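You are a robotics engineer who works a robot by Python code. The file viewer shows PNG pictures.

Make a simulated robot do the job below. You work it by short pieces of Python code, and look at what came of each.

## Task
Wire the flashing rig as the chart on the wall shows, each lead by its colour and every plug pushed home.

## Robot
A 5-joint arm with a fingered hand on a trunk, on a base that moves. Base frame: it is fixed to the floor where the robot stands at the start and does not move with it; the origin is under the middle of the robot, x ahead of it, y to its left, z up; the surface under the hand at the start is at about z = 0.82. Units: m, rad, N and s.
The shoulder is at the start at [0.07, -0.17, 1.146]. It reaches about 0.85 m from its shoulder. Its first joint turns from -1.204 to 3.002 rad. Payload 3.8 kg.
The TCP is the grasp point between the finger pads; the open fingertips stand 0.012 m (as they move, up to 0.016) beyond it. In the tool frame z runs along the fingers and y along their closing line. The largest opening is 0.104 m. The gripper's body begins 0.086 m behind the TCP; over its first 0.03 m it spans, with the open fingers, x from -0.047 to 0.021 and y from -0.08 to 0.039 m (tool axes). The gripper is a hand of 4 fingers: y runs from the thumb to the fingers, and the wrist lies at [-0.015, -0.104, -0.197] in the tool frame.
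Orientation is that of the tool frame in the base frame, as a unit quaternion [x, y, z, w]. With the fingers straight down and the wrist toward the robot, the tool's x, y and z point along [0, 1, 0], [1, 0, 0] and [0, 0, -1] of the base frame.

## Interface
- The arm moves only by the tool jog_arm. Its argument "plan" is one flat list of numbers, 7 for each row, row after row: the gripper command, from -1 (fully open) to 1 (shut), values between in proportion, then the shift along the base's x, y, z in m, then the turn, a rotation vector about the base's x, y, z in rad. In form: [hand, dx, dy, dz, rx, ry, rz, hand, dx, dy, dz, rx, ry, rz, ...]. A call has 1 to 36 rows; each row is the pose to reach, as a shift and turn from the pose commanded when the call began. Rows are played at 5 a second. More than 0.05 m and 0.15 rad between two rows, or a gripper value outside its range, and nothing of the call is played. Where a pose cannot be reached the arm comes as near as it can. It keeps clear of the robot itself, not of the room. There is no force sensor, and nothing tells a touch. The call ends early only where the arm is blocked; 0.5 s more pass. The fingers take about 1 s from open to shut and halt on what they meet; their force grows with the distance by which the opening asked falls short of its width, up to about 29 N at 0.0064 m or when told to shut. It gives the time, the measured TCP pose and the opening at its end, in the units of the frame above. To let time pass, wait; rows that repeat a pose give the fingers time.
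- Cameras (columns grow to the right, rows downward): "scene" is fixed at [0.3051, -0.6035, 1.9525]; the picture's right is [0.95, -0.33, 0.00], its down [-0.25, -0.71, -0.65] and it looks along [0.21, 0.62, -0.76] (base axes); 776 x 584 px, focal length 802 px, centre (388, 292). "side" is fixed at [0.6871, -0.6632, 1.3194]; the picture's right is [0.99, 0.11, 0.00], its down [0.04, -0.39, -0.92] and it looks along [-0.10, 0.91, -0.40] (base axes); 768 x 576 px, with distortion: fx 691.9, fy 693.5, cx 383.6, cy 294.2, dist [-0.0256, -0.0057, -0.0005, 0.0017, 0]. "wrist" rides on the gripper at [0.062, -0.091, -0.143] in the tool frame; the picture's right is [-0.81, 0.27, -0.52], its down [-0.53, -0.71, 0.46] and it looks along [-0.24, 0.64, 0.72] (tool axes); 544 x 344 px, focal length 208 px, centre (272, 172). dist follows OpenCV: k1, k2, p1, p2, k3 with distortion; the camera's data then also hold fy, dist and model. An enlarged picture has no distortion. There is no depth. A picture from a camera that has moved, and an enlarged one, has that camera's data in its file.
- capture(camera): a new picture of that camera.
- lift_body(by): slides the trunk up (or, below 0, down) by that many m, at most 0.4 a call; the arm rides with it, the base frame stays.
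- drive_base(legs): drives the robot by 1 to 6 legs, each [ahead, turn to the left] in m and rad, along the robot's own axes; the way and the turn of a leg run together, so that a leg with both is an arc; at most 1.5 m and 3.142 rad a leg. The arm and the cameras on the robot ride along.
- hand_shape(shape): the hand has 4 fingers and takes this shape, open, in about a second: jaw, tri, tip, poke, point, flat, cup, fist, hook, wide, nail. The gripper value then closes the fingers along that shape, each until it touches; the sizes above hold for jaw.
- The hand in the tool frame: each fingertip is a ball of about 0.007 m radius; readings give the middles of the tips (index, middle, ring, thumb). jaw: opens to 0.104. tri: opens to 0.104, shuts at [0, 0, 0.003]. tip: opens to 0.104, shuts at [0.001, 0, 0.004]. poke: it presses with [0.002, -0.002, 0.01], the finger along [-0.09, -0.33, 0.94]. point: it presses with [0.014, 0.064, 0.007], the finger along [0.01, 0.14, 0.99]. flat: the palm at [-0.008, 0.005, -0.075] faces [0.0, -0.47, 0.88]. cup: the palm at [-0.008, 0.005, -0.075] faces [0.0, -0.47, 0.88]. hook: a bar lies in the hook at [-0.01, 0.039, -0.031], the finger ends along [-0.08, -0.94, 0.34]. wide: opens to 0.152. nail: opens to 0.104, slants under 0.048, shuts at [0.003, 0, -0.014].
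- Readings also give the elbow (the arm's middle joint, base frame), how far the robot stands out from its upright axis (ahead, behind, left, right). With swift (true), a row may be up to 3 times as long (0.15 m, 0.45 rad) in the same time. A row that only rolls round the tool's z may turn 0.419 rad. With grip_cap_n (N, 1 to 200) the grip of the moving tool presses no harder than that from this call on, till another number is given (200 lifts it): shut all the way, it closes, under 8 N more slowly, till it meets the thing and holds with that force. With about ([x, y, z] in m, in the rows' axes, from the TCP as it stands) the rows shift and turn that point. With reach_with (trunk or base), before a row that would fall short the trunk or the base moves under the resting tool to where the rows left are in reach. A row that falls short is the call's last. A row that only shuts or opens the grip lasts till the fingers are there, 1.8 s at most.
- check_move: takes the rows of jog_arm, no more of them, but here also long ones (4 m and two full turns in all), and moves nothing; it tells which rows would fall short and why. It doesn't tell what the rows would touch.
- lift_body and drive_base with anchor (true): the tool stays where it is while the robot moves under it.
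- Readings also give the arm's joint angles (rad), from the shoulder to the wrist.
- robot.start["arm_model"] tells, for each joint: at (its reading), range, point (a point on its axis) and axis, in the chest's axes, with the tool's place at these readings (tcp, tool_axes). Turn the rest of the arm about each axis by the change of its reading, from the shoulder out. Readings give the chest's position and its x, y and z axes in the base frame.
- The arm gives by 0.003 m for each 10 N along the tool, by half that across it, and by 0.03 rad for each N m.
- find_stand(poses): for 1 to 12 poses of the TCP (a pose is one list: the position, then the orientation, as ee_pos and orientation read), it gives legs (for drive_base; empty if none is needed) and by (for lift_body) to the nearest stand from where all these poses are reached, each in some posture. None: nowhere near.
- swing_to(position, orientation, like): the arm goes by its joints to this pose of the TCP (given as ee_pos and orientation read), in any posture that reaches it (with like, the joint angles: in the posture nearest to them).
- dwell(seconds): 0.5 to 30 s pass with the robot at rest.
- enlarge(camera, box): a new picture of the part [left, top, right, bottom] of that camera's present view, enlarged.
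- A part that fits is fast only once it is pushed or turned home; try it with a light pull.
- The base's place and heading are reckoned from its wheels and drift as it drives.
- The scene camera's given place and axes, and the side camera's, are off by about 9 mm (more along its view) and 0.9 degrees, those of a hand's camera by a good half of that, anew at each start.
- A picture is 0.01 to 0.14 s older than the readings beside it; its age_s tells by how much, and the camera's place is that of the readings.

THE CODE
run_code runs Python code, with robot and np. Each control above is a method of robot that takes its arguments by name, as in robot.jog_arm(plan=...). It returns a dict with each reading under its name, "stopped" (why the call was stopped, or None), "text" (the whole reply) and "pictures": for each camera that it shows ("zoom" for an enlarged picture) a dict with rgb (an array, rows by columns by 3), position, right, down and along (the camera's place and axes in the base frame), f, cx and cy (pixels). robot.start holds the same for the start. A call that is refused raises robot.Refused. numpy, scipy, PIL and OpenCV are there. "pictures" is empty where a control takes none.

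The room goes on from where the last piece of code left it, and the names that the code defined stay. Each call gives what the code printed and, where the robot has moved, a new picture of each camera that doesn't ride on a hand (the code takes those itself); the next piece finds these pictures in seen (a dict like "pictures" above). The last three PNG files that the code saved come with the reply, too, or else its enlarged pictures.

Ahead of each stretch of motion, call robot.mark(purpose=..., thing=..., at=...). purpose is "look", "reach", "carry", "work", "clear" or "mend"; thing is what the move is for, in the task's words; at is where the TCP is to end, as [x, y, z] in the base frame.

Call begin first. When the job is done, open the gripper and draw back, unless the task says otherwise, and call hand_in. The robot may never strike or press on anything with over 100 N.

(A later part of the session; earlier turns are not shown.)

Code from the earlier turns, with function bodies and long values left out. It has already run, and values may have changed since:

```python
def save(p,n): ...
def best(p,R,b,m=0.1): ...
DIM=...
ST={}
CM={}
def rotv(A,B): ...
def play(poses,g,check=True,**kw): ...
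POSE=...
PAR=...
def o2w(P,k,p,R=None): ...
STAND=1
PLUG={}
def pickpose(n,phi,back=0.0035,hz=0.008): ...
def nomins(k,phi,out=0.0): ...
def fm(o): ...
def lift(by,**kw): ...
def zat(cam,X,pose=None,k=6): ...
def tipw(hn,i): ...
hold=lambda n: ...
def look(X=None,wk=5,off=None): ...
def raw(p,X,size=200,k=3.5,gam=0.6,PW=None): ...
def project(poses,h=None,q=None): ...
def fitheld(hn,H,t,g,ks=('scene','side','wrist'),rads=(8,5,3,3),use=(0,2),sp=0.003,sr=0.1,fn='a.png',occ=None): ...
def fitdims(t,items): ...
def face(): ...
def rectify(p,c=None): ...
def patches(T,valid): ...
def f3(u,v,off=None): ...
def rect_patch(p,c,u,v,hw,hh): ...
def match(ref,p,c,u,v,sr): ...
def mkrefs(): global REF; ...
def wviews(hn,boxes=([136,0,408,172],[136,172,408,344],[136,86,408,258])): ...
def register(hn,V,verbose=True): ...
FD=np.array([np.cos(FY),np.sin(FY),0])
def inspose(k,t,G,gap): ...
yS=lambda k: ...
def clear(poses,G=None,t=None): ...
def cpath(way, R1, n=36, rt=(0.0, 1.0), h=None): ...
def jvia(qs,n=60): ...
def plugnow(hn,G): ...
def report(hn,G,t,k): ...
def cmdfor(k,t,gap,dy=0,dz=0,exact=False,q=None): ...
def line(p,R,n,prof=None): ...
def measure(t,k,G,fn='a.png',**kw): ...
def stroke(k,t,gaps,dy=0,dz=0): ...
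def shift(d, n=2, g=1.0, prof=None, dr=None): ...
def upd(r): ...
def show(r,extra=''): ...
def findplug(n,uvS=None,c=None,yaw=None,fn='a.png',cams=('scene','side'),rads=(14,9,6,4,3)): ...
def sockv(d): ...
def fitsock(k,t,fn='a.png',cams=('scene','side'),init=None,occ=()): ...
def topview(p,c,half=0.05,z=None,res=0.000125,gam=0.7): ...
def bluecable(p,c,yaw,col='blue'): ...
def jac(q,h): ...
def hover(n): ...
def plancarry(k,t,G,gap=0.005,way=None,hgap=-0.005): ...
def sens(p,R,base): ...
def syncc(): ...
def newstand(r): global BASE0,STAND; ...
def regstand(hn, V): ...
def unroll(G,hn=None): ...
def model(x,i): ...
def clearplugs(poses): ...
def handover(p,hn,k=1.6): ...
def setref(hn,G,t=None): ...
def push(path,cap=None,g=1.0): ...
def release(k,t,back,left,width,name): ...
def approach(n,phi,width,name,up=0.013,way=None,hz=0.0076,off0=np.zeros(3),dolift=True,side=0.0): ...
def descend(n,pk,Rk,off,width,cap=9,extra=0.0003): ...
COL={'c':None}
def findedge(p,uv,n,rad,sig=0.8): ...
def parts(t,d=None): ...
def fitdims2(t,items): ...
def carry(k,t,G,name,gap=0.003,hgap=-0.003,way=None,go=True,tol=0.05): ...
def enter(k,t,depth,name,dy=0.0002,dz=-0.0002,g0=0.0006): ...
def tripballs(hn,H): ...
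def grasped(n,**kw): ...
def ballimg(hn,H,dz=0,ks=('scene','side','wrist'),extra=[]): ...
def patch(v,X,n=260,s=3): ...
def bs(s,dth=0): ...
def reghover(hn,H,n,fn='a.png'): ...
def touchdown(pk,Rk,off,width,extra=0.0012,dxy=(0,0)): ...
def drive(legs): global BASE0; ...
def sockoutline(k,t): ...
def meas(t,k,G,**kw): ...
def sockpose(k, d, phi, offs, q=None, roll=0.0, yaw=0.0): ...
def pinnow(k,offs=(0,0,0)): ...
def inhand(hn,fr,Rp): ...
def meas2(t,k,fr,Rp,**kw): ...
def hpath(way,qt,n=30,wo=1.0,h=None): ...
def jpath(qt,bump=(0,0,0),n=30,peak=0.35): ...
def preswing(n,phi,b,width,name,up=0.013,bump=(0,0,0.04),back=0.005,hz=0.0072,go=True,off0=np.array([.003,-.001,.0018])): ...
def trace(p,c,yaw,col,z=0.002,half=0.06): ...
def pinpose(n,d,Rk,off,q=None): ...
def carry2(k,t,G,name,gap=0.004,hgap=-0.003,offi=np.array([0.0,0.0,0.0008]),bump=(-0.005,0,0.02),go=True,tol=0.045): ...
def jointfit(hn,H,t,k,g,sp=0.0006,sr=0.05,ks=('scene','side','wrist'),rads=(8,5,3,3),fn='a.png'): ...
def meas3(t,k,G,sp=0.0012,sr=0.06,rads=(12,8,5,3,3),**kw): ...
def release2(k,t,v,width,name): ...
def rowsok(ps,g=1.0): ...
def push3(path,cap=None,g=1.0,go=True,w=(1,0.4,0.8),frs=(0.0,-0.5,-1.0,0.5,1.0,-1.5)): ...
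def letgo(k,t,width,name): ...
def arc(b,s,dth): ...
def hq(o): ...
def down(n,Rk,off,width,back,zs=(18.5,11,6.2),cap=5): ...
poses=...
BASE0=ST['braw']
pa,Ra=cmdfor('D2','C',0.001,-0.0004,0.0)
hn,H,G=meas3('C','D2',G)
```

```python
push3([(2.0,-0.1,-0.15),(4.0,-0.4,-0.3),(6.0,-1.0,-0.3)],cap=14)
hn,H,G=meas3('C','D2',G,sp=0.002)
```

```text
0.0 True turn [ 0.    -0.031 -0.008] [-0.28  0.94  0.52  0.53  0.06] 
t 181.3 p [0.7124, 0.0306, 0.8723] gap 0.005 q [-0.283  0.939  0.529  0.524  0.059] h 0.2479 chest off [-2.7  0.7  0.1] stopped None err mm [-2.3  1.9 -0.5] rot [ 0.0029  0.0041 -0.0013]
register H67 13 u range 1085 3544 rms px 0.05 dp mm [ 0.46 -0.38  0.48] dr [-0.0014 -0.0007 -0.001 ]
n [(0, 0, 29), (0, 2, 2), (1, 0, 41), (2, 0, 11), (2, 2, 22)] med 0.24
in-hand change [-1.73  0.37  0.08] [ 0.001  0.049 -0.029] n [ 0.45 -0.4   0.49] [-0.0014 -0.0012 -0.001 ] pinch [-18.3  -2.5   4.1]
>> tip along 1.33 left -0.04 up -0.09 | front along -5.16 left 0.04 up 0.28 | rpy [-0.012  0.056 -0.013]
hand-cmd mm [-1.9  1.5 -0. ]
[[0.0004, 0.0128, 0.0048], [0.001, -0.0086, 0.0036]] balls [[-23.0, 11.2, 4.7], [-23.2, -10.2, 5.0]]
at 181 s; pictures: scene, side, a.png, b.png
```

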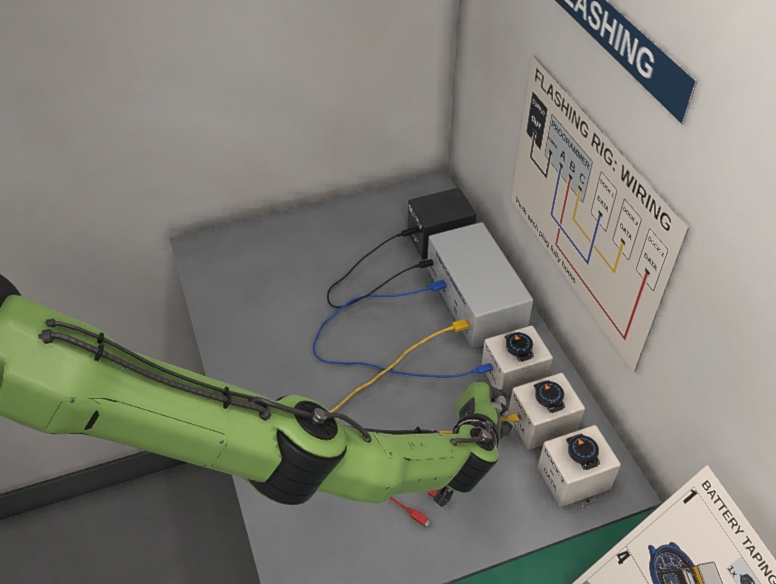

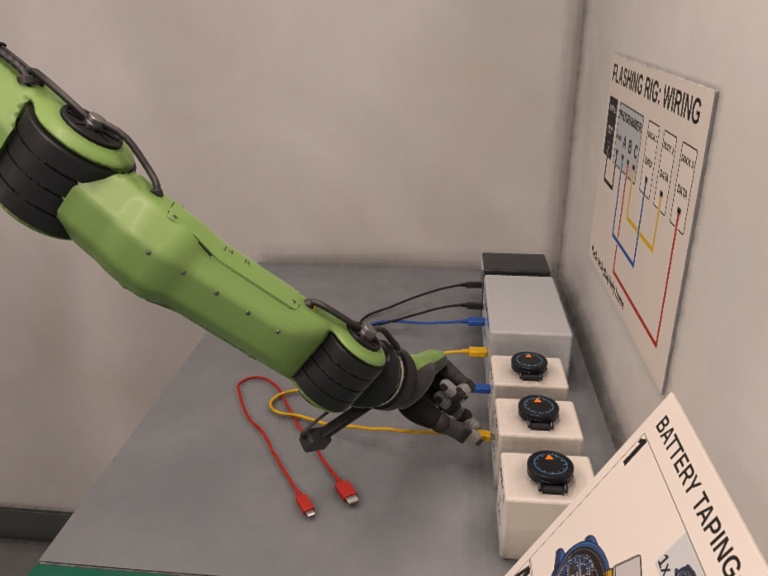

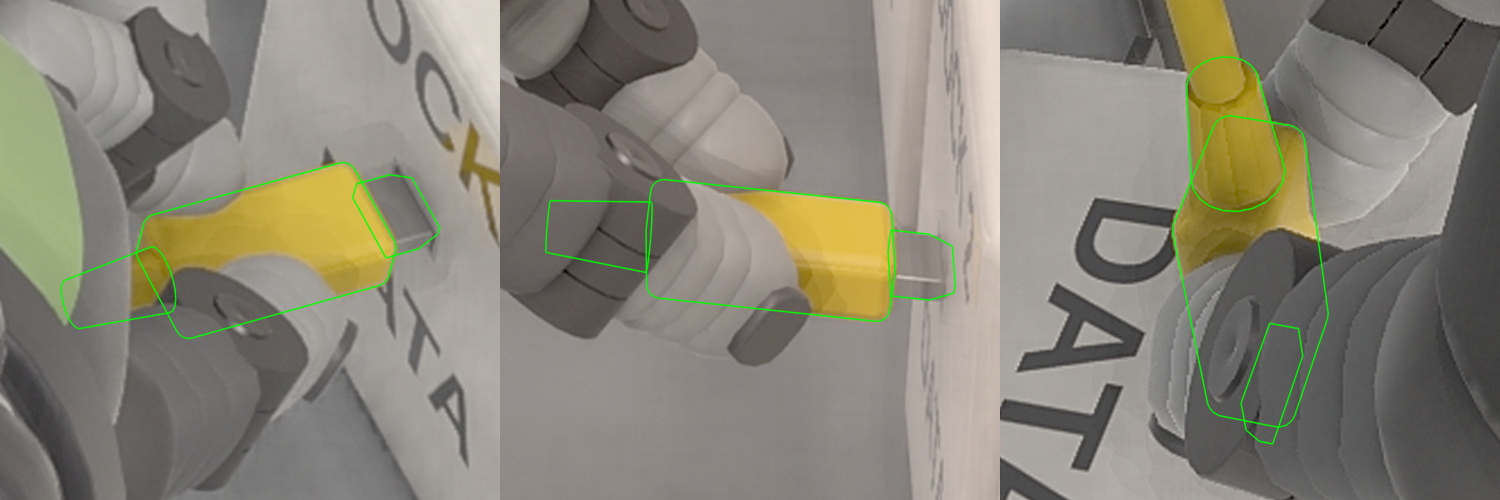

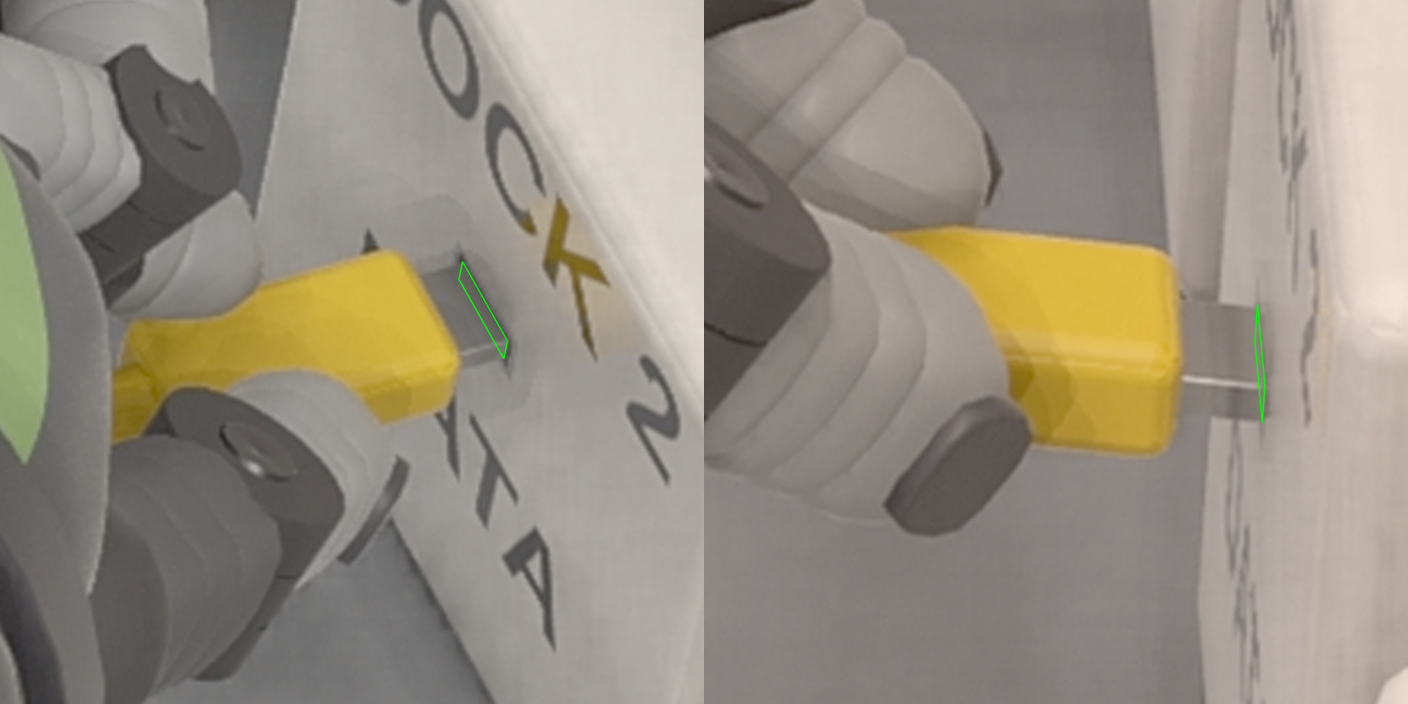

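```python
push3([(1.8,-0.6,-0.7),(4.0,-1.1,-1.2),(6.0,-1.5,-1.3)],cap=18)
hn,H,G=meas3('C','D2',G,sp=0.0025,rads=(16,12,8,5,3,3))
```

```text
0.0 True turn [-0.001 -0.038 -0.012] [-0.22  0.92  0.44  0.56 -0.  ] 
t 182.4 p [0.7168, 0.0296, 0.8703] gap 0.0046 q [-0.22   0.916  0.445  0.56   0.   ] h 0.2478 chest off [-3.1  1.   0.2] stopped None err mm [-3.9  2.  -1.1] rot [0.0065 0.0048 0.0004]
register H68 12 u range 1197 3544 rms px 0.06 dp mm [0.78 0.11 0.8 ] dr [-0.0002 -0.0009 -0.0017]
n [(0, 0, 28), (0, 2, 5), (1, 0, 39), (2, 0, 13), (2, 2, 25)] med 0.24
in-hand change [-1.    0.77 -0.43] [-0.026 -0.051  0.006] n [0.65 0.04 0.9 ] [-0.0006 -0.0005 -0.0021] pinch [-17.1  -3.4   4.4]
>> tip along 5.22 left -0.17 up 0.11 | front along -1.27 left -0.06 up -0.10 | rpy [-0.034 -0.032 -0.017]
hand-cmd mm [-3.2  2.1 -0.2]
[[0.0006, 0.0126, 0.0046], [0.0019, -0.0081, 0.0024]] balls [[-18.5, 10.2, 3.3], [-20.1, -10.6, 3.5]]
at 182 s; pictures: scene, side, a.png, b.png
```

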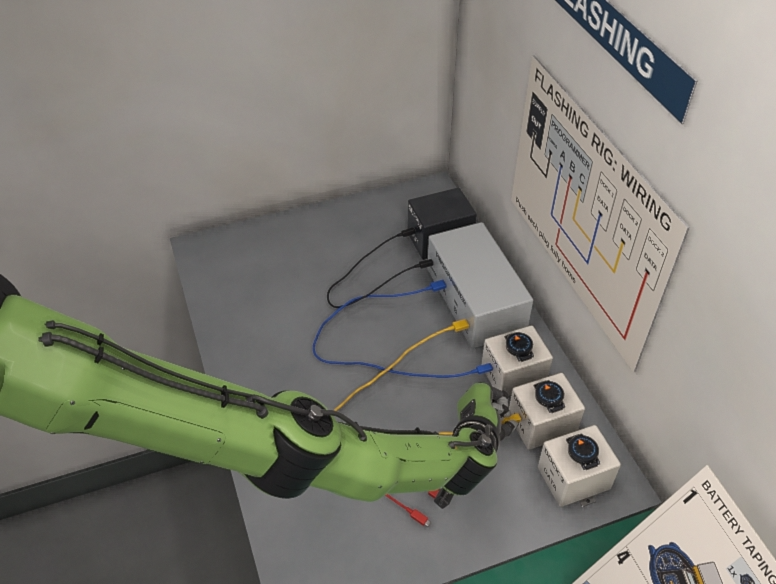

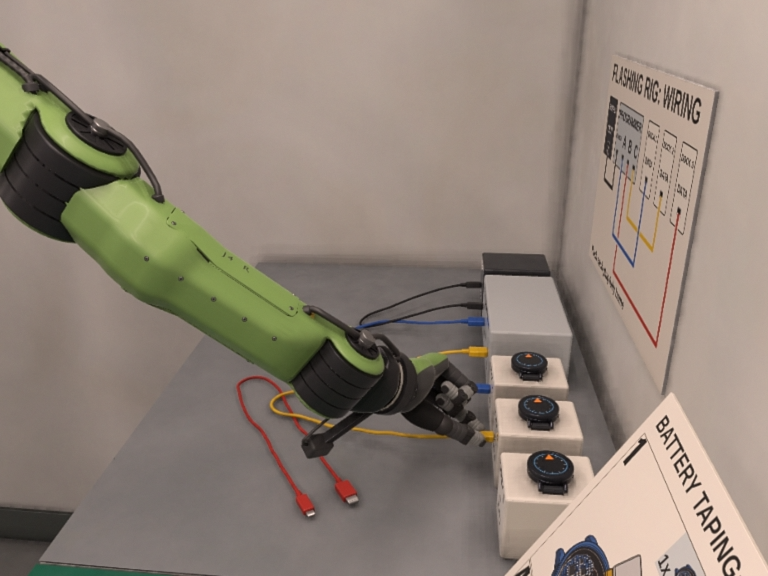

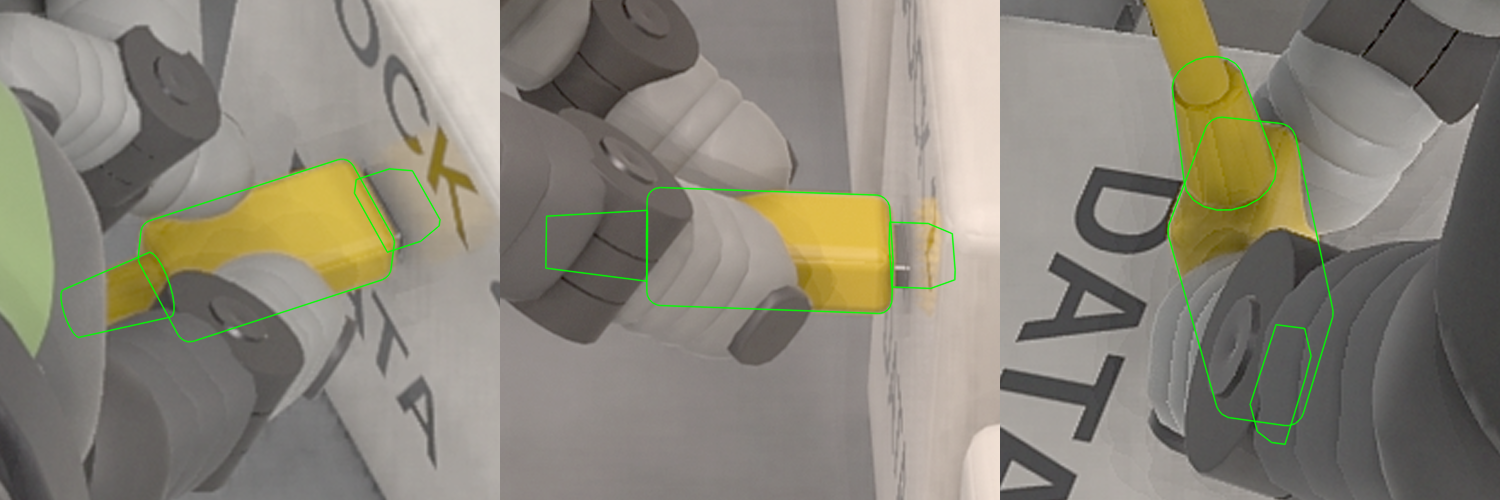

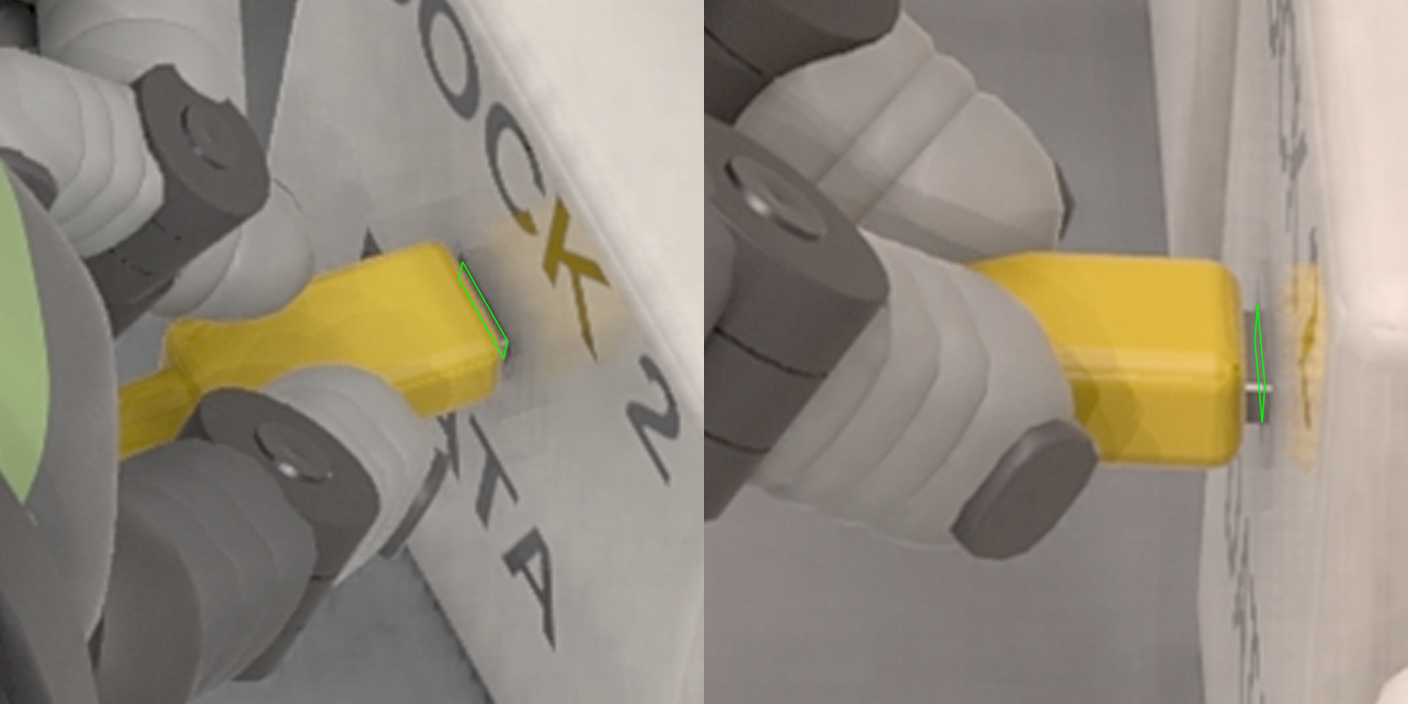

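```python
push3([(1.8,-0.5,0.4),(3.5,-0.9,0.6)],cap=18)
hn,H,G=meas3('C','D2',G,sp=0.002,rads=(12,8,5,3,3))
```

```text
0.0 True turn [-0.001 -0.018 -0.006] [-0.19  0.91  0.4   0.58 -0.03] 
t 183.1 p [0.7199, 0.0296, 0.8722] gap 0.0046 q [-0.195  0.911  0.414  0.576 -0.026] h 0.2485 chest off [-1.9  0.2  0. ] stopped None err mm [-4.3  2.8  0.2] rot [0.0074 0.0051 0.0067]
register H69 12 u range 1085 3464 rms px 0.05 dp mm [-0.01 -0.11  0.22] dr [-0.0003  0.0003 -0.0022]
n [(0, 0, 25), (0, 2, 6), (1, 0, 36), (2, 0, 13), (2, 2, 22)] med 0.24
in-hand change [-1.15  0.02 -0.09] [0.001 0.087 0.027] n [-0.22 -0.26  0.35] [-0.0008  0.0006 -0.0027] pinch [-16.6  -3.4   4.6]
>> tip along 6.48 left -0.00 up -0.32 | front along -0.02 left -0.04 up -0.06 | rpy [-0.033  0.04   0.006]
hand-cmd mm [-4.5  2.5  0.6]
[[0.0006, 0.0126, 0.0046], [0.0019, -0.0081, 0.0024]] balls [[-16.2, 9.8, 4.7], [-17.8, -11.0, 4.9]]
at 183 s; pictures: scene, side, a.png, b.png
```

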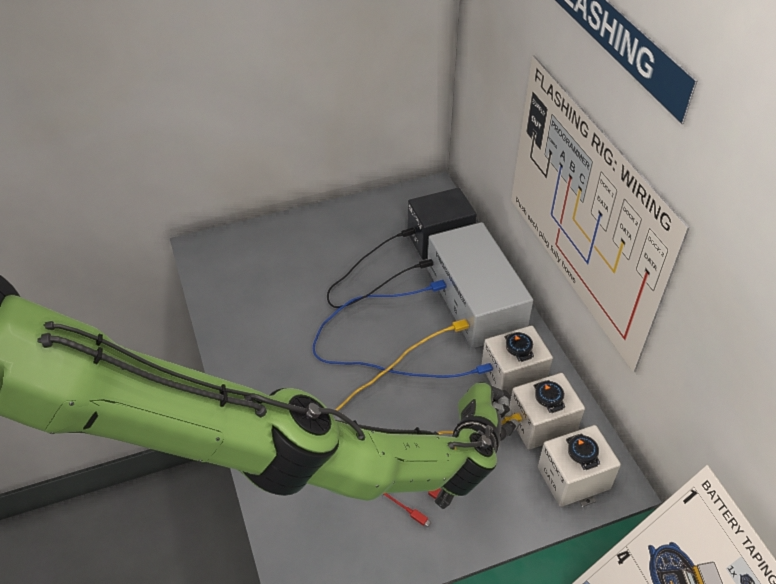

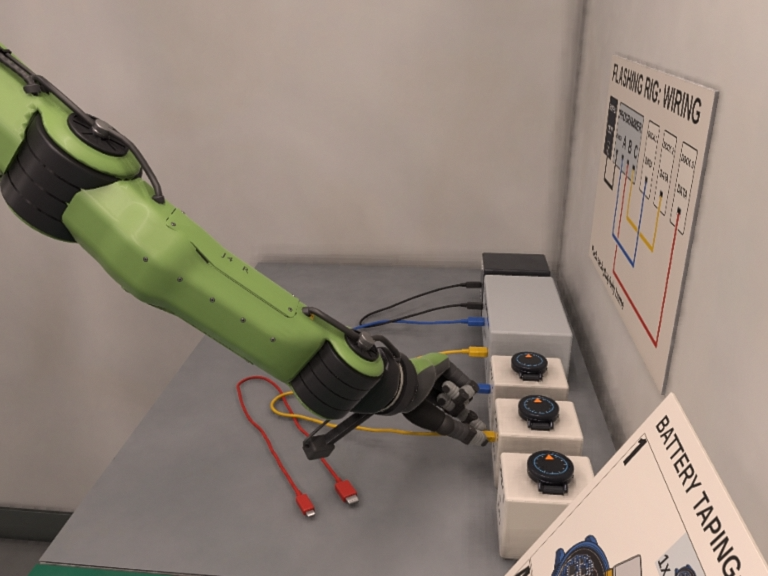

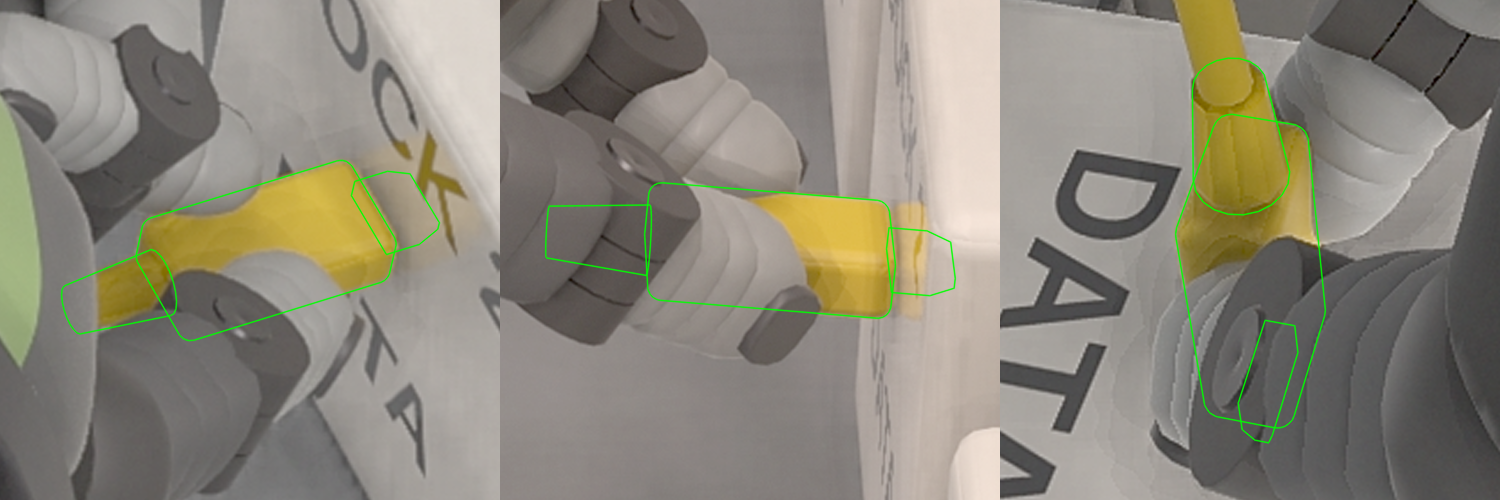

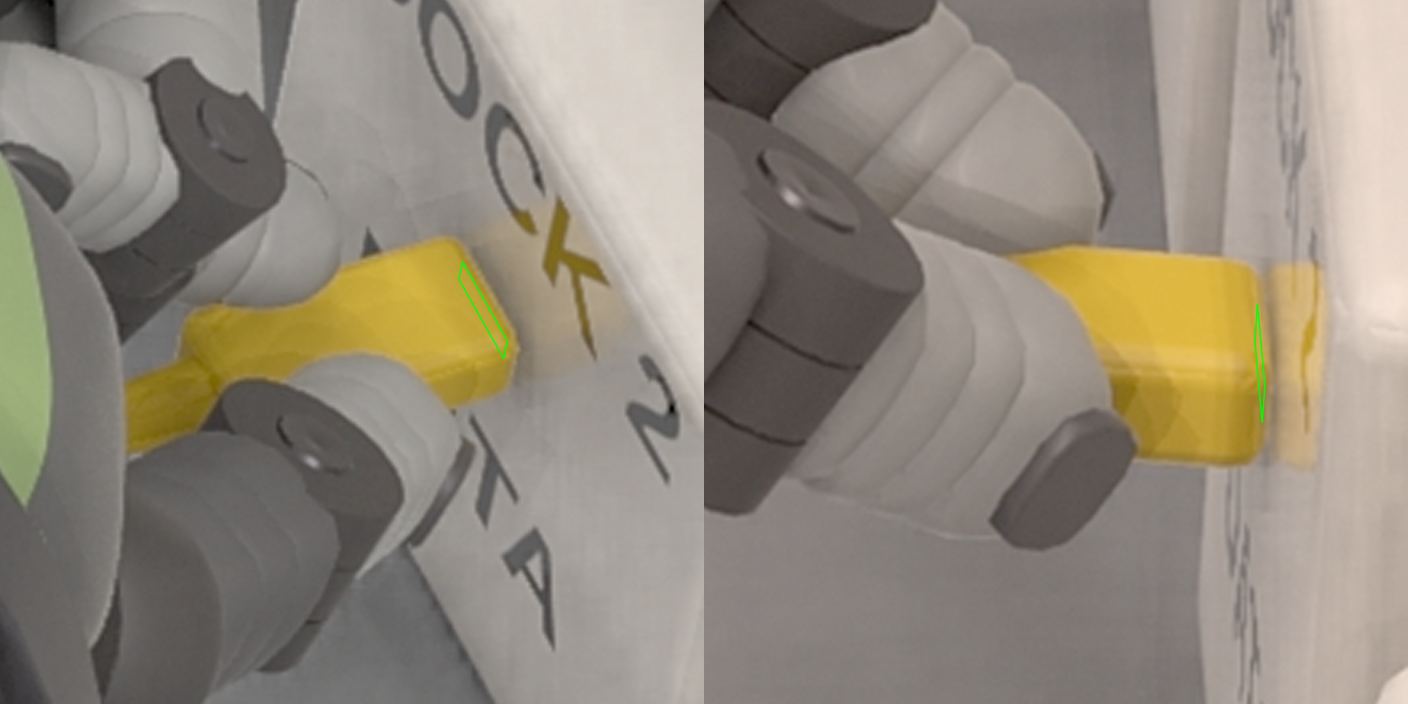

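```python
v=np.array((-6.4,2.5,0.0))
robot.mark(purpose='work',thing='narrow yellow plug, light pull',at=(CM['p']+sockv(v*1e-3)).tolist())
push3([v*0.35,v*0.75,v])
letgo('D2','C',0.024,'narrow yellow plug')
x_,ims,V=fitsock('D2','C',fn='c.png',cams=('side',))
COL['c']='red'
V=[zat(c,np.array([0.53,-0.01,0.824]),k=3) for c in ('scene','side')]
save(np.hstack([v_['rgb'][:576] for v_ in V]),'a.png')
```

```text
0.0 True turn [0.    0.036 0.01 ] [-0.25  0.93  0.48  0.54  0.02] 
t 184.0 p [0.7178, 0.0287, 0.8722] gap 0.0046 q [-0.246  0.929  0.482  0.541  0.021] h 0.2477 chest off [ 0.3  0.8 -0.3] stopped None err mm [ 0.1 -0.3  0.1] rot [ 0.0005 -0.0001  0.0025]
t 186.1 p [0.7131, 0.0278, 0.8913] gap 0.0264 q [-0.4    1.009  0.639  0.508  0.161] h 0.2473 chest off [ 0.6 -0.5  0. ] stopped None err mm [ 1.4 -0.9  1.2] rot [ 0.0009 -0.0004 -0.0022]
D2 front (along,left,up) mm [-0.03 -0.01 -0.04] rpy [-0.028  0.021  0.013]
at 186 s; pictures: scene, side, c.png, a.png
```

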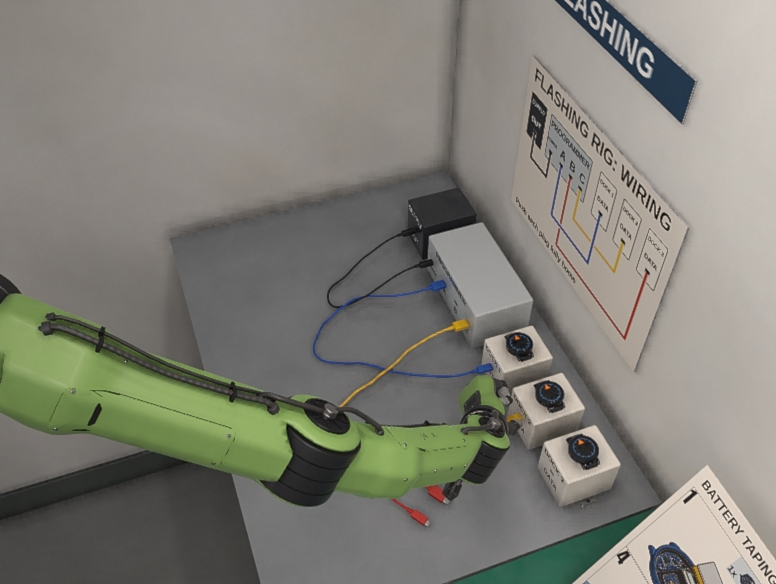

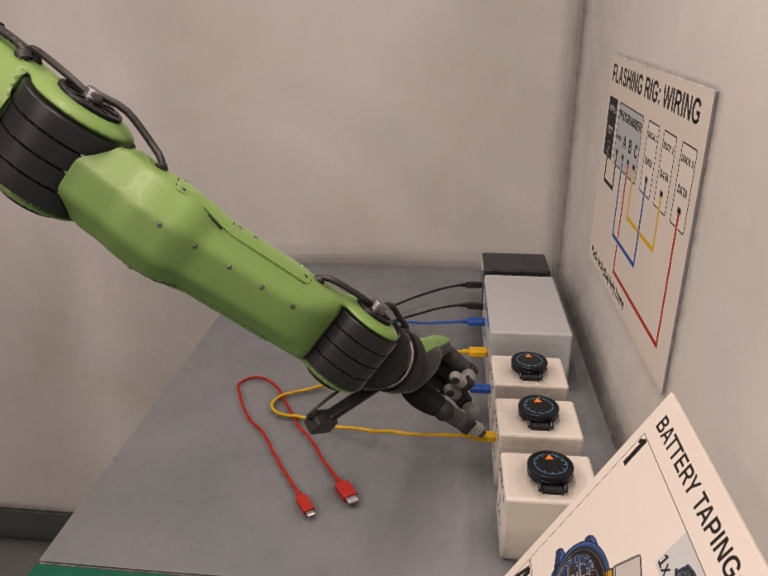

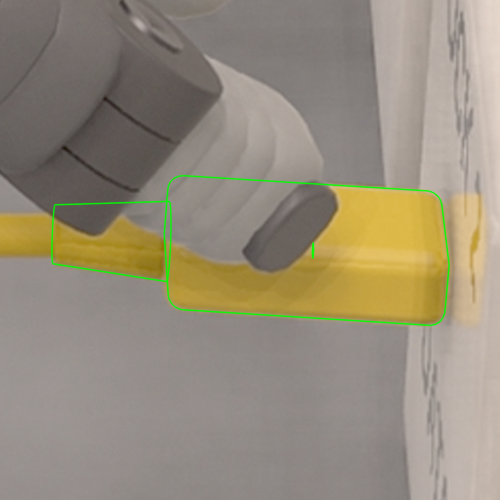

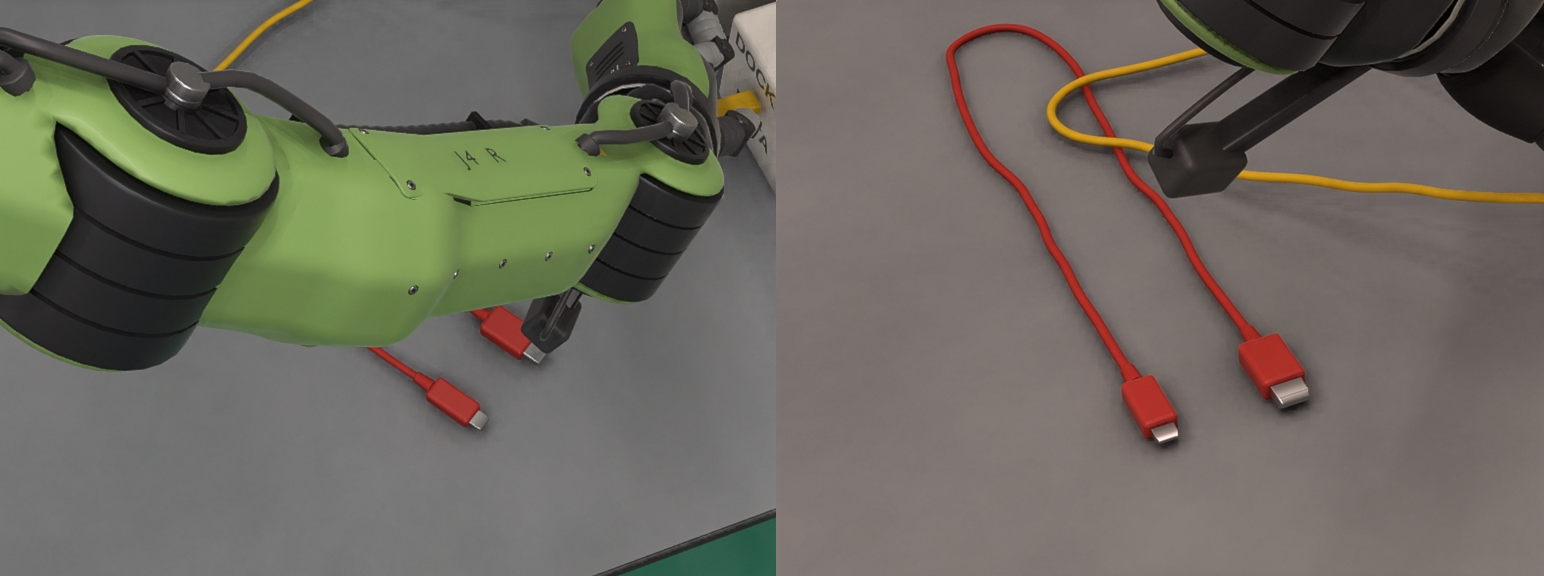

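```python
old={n:PLUG[n] for n in ('redA','redC')}
V=findplug('redC',fn=None);V=findplug('redA',cams=('side',),fn='a.png');PLUG['redA']=old['redA']
for dth in (0,0.1):
    for s in (0.0,-0.03,-0.06,-0.09):
        b=arc(ST['base'],s,dth);print('%.2f %5.2f'%(dth,s),b.round(3),*[hq(best(*pickpose('redA',f,back=0.006),b,0.03))+' |' for f in (0.8,0.87)])
b1=arc(ST['base'],-0.06,0.0)
for dth in (0.06,0.12,0.18):
    for s in (0.22,0.26,0.30):
        b=arc(b1,s,dth);ss=sens(*nomins('B',0.78,-0.004),b);print('%.2f %5.2f'%(dth,s),b.round(3),*[hq(best(*nomins('B',f,-0.004),b,0.03))+' |' for f in (0.72,0.8)],ss[-1] if ss else None)
```

```text
redC (array([ 0.5404, -0.0778,  0.8235]), np.float64(-0.9813952510099065)) moved mm [ 0.2 -0.4  0.1] -0.022
redA (array([ 0.5805, -0.051 ,  0.824 ]), np.float64(-0.9830433986144492)) moved mm [ 0.2 -0.5  0.1] -0.027
0.00  0.00 [-0.076 -0.077  1.384] 0.144 q1 -0.90 q4 1.78 q6 -1.29 | 0.129 q1 -0.89 q4 1.81 q6 -1.38 |
0.00 -0.03 [-0.081 -0.106  1.384] 0.142 q1 -0.75 q4 1.75 q6 -1.31 | 0.123 q1 -0.75 q4 1.79 q6 -1.40 |
0.00 -0.06 [-0.087 -0.135  1.384] 0.136 q1 -0.61 q4 1.72 q6 -1.34 | 0.114 q1 -0.62 q4 1.76 q6 -1.44 |
0.00 -0.09 [-0.092 -0.165  1.384] 0.125 q1 -0.49 q4 1.69 q6 -1.38 | 0.100 q1 -0.49 q4 1.75 q6 -1.47 |
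0.10  0.00 [-0.076 -0.077  1.484] 0.162 q1 -1.03 q4 1.71 q6 -1.23 | 0.149 q1 -1.01 q4 1.74 q6 -1.32 |
0.10 -0.03 [-0.08  -0.106  1.484] 0.165 q1 -0.87 q4 1.67 q6 -1.25 | 0.149 q1 -0.87 q4 1.71 q6 -1.34 |
0.10 -0.06 [-0.084 -0.136  1.484] 0.164 q1 -0.74 q4 1.64 q6 -1.28 | 0.145 q1 -0.74 q4 1.68 q6 -1.37 |
0.10 -0.09 [-0.088 -0.166  1.484] 0.159 q1 -0.62 q4 1.61 q6 -1.30 | 0.137 q1 -0.62 q4 1.66 q6 -1.40 |
0.06  0.22 [-0.053  0.082  1.444] 0.210 q1 -0.48 q4 0.98 q6  0.11 | 0.251 q1 -0.29 q4 0.79 q6  0.18 | rad/10mm 0.027
0.06  0.26 [-0.046  0.121  1.444] 0.256 q1 -0.41 q4 0.79 q6  0.26 | 0.287 q1 -0.21 q4 0.55 q6  0.37 | rad/10mm 0.034
0.06  0.30 [-0.04   0.161  1.444] 0.285 q1 -0.35 q4 0.60 q6  0.42 | 0.305 q1 -0.17 q4 0.36 q6  0.54 | rad/10mm 0.046
0.12  0.22 [-0.059  0.083  1.504] 0.234 q1 -0.43 q4 0.78 q6  0.23 | 0.267 q1 -0.23 q4 0.56 q6  0.32 | rad/10mm 0.035
0.12  0.26 [-0.054  0.122  1.504] 0.267 q1 -0.36 q4 0.59 q6  0.38 | 0.287 q1 -0.18 q4 0.36 q6  0.50 | rad/10mm 0.049
0.12  0.30 [-0.049  0.162  1.504] 0.284 q1 -0.32 q4 0.41 q6  0.54 | 0.294 q1 -0.15 q4 0.18 q6  0.65 | rad/10mm 0.059
0.18  0.22 [-0.066  0.083  1.564] 0.246 q1 -0.38 q4 0.59 q6  0.35 | 0.268 q1 -0.19 q4 0.37 q6  0.45 | rad/10mm 0.050
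0.18  0.26 [-0.062  0.123  1.564] 0.266 q1 -0.33 q4 0.40 q6  0.51 | 0.277 q1 -0.16 q4 0.19 q6  0.61 | rad/10mm 0.064
0.18  0.30 [-0.058  0.163  1.564] 0.273 q1 -0.30 q4 0.23 q6  0.66 |                                 | rad/10mm 0.049
at 186 s; pictures: a.png
```

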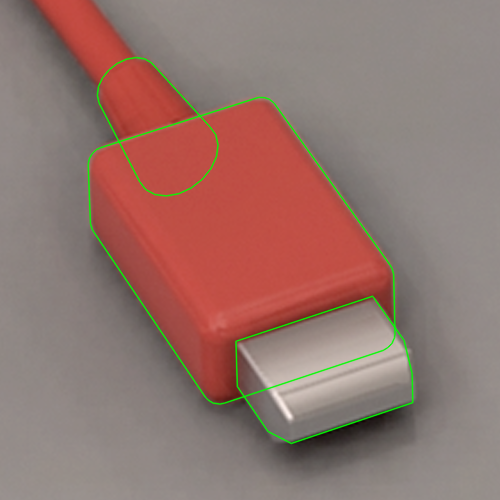

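```python
PLUG['redA']=(np.array([0.5805,-0.051,0.824]),-0.980)
PHI=0.85
hT,poses=preswing('redA',PHI,ST['base'],0.026,'wide red plug',back=0.006,off0=np.array([0.0,0,.0005]),up=0.015,bump=(0,-0.005,0.035))
pk,Rk=pickpose('redA',PHI,back=0.006,hz=0.0072)
dz=pk[2]+0.015-CM['p'][2];print(dz,ST['h']+dz,(pk-CM['p']).round(3))
lift(dz)
hn,H=look(X=(PLUG['redA'][0]+o2w(PAR,STAND,ST['p']))/2,wk=4);H['V']=wviews(hn);register(hn,H['V']);Hh=H
off=reghover(hn,Hh,'redA');o=best(pk,Rk,ST['base'],0.02);print('to go',(pk-CM['p']-off)*1e3,fm(o) if o else None)
```

```text
([-0.86, 1.2, 1.78, -1.36, 1.26], 0.135) 13 0.08619107806687318 ((np.float64(0.0138), 0, 1, 3), (np.float64(0.065), 0, 0)) (0.0155, 0, 0, 'D2')
[[ 0.719  0.007  0.892]
 [ 0.713 -0.001  0.912]
 [ 0.692 -0.009  0.924]
 [ 0.665 -0.017  0.93 ]
 [ 0.635 -0.026  0.935]
 [ 0.599 -0.038  0.944]
 [ 0.577 -0.046  0.953]]
t 189.2 p [0.5749, -0.0279, 0.9571] gap 0.0232 q [-0.908  1.255  1.827 -1.41   1.321] h 0.2473 chest off [ 0.6 -0.6 -0.1] stopped None err mm [ 1.6 -0.7  1.1] rot [-0.0002 -0.0028 -0.0021]
q want [-0.915  1.259  1.828 -1.407  1.329]
-0.11129696105332765 0.13600303894667243 [ 0.    -0.    -0.126]
t 191.0 p [0.5743, -0.0273, 0.8465] gap 0.0233 q [-0.901  1.248  1.822 -1.405  1.309] h 0.1391 chest off [ 0.5 -0.4  0. ] stopped None err mm [ 1.  -0.1  1.8] rot [-0.003   0.0016 -0.0015]
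register H70 7 u range 2541 2841 rms px 0.05 dp mm [ 0.06 -1.13 -0.18] dr [ 0.0002  0.0005 -0.0023]
n [(0, 0, 67), (0, 2, 18)] med 0.21
n [-0.18 -1.1  -0.5 ] [ 0.0018  0.0002 -0.0026]
hand-cmd mm [ 0.8 -1.2  1.3] [-0.0012  0.0018 -0.0041]
to go [ -0.7996   1.2173 -16.317 ] ([-0.86, 1.2, 1.78, -1.36, 1.26], 0.135)
at 191 s; pictures: scene, side, a.png
```

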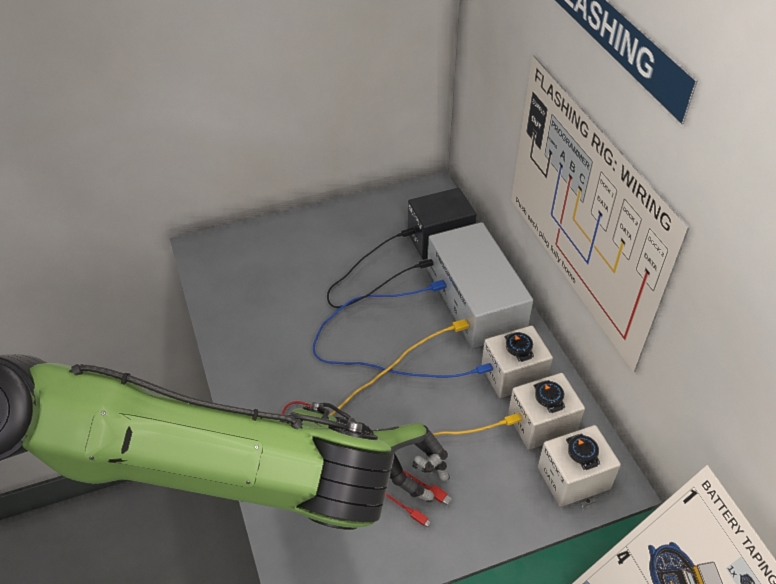

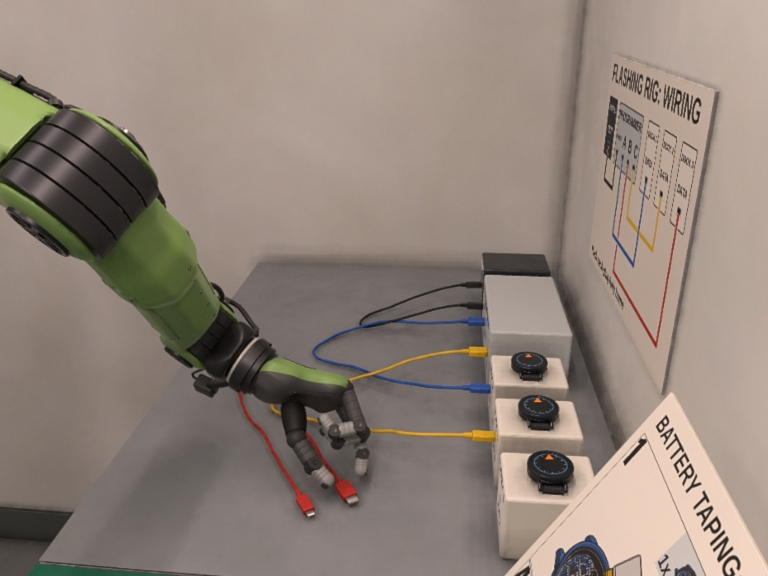

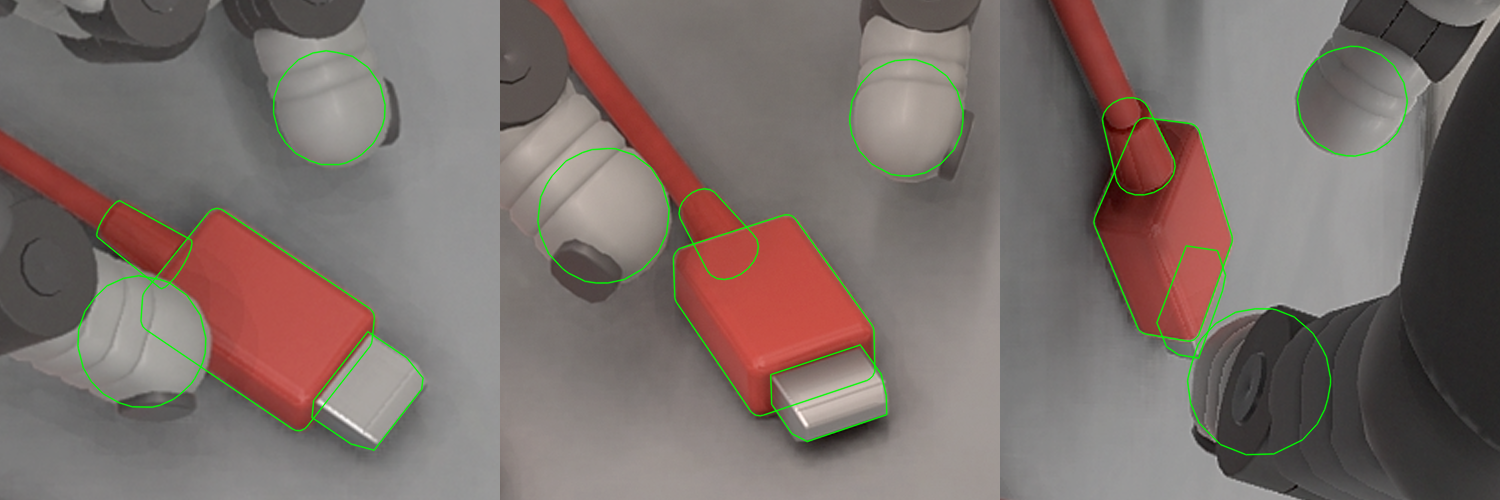

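```python
hn,H=down('redA',Rk,off,0.026,6.0,zs=(18,11,6.2),cap=8)
zz=[(tipw(hn,i)[2]-PAR['z0'][0])*1e3 for i in (0,3)];assert np.mean(zz)<7.9
play(hold(2),[1.0,1.0],grip_cap_n=8)
hn,Hg,G=grasped('redA');print(POSE[hn]['tips'][[0,3]])
```

```text
from [-4.5  0.1 19.3]
[-5.5  0.  18. ] [ 0.005 -0.016  0.003] [-0.86  1.21  1.8  -1.39  1.26]
[-6.  0. 11.] [-0.001  0.005 -0.001] [-0.85  1.19  1.78 -1.36  1.25]
[-6.   0.   6.2] [-0.006  0.018 -0.004] [-0.84  1.18  1.77 -1.34  1.24]
t 192.1 p [0.5723, -0.0253, 0.8296] gap 0.0237 q [-0.838  1.183  1.778 -1.358  1.243] h 0.1369 chest off [ 0.2 -0.2  0. ] stopped None err mm [-0.3  0.7  2.2] rot [-0.0023 -0.0074 -0.0001]
register H71 7 u range 2541 2841 rms px 0.08 dp mm [ 0.05 -1.42  0.45] dr [-0.0001 -0.0014 -0.0026]
n [(0, 0, 51), (0, 2, 21)] med 0.19
n [-0.28 -1.48  0.41] [-0.     -0.0016 -0.0029]
hand-cmd mm [-0.5 -0.8  2.6] [-0.0023 -0.009  -0.0029]
balls in plug frame (z over bench) [array([-6.8, 19.4,  7.2]), array([ -7.3, -21.5,   7.8])]
t 193.0 p [0.5737, -0.0247, 0.8305] gap 0.0021 q [-0.84   1.189  1.78  -1.358  1.246] h 0.1366 chest off [0.6 0.3 0.2] stopped None err mm [1.1 1.3 3.1] rot [-0.0006 -0.0103  0.0033]
register H72 7 u range 2541 2841 rms px 0.06 dp mm [ 0.03 -0.51  0.3 ] dr [-0.0004 -0.001  -0.0011]
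n [(0, 0, 45), (0, 2, 27), (1, 0, 53), (1, 2, 20), (2, 0, 24), (2, 2, 18)] med 0.26
delta mm [0.29 1.51 0.2 ] rad [ 0.     0.001 -0.006] sd [0.07 0.05 0.08] [0.01  0.005 0.003]
plug world rpy [ 0.     0.001 -0.986] front [ 0.5909 -0.0597  0.8242] pinch in plug [-20.4  -2.5   3.8]
plug height 4.449159424982696
[[-0.0003  0.0155  0.0059]
 [-0.0005 -0.0126  0.0036]]
at 193 s; pictures: scene, side, a.png, b.png
```

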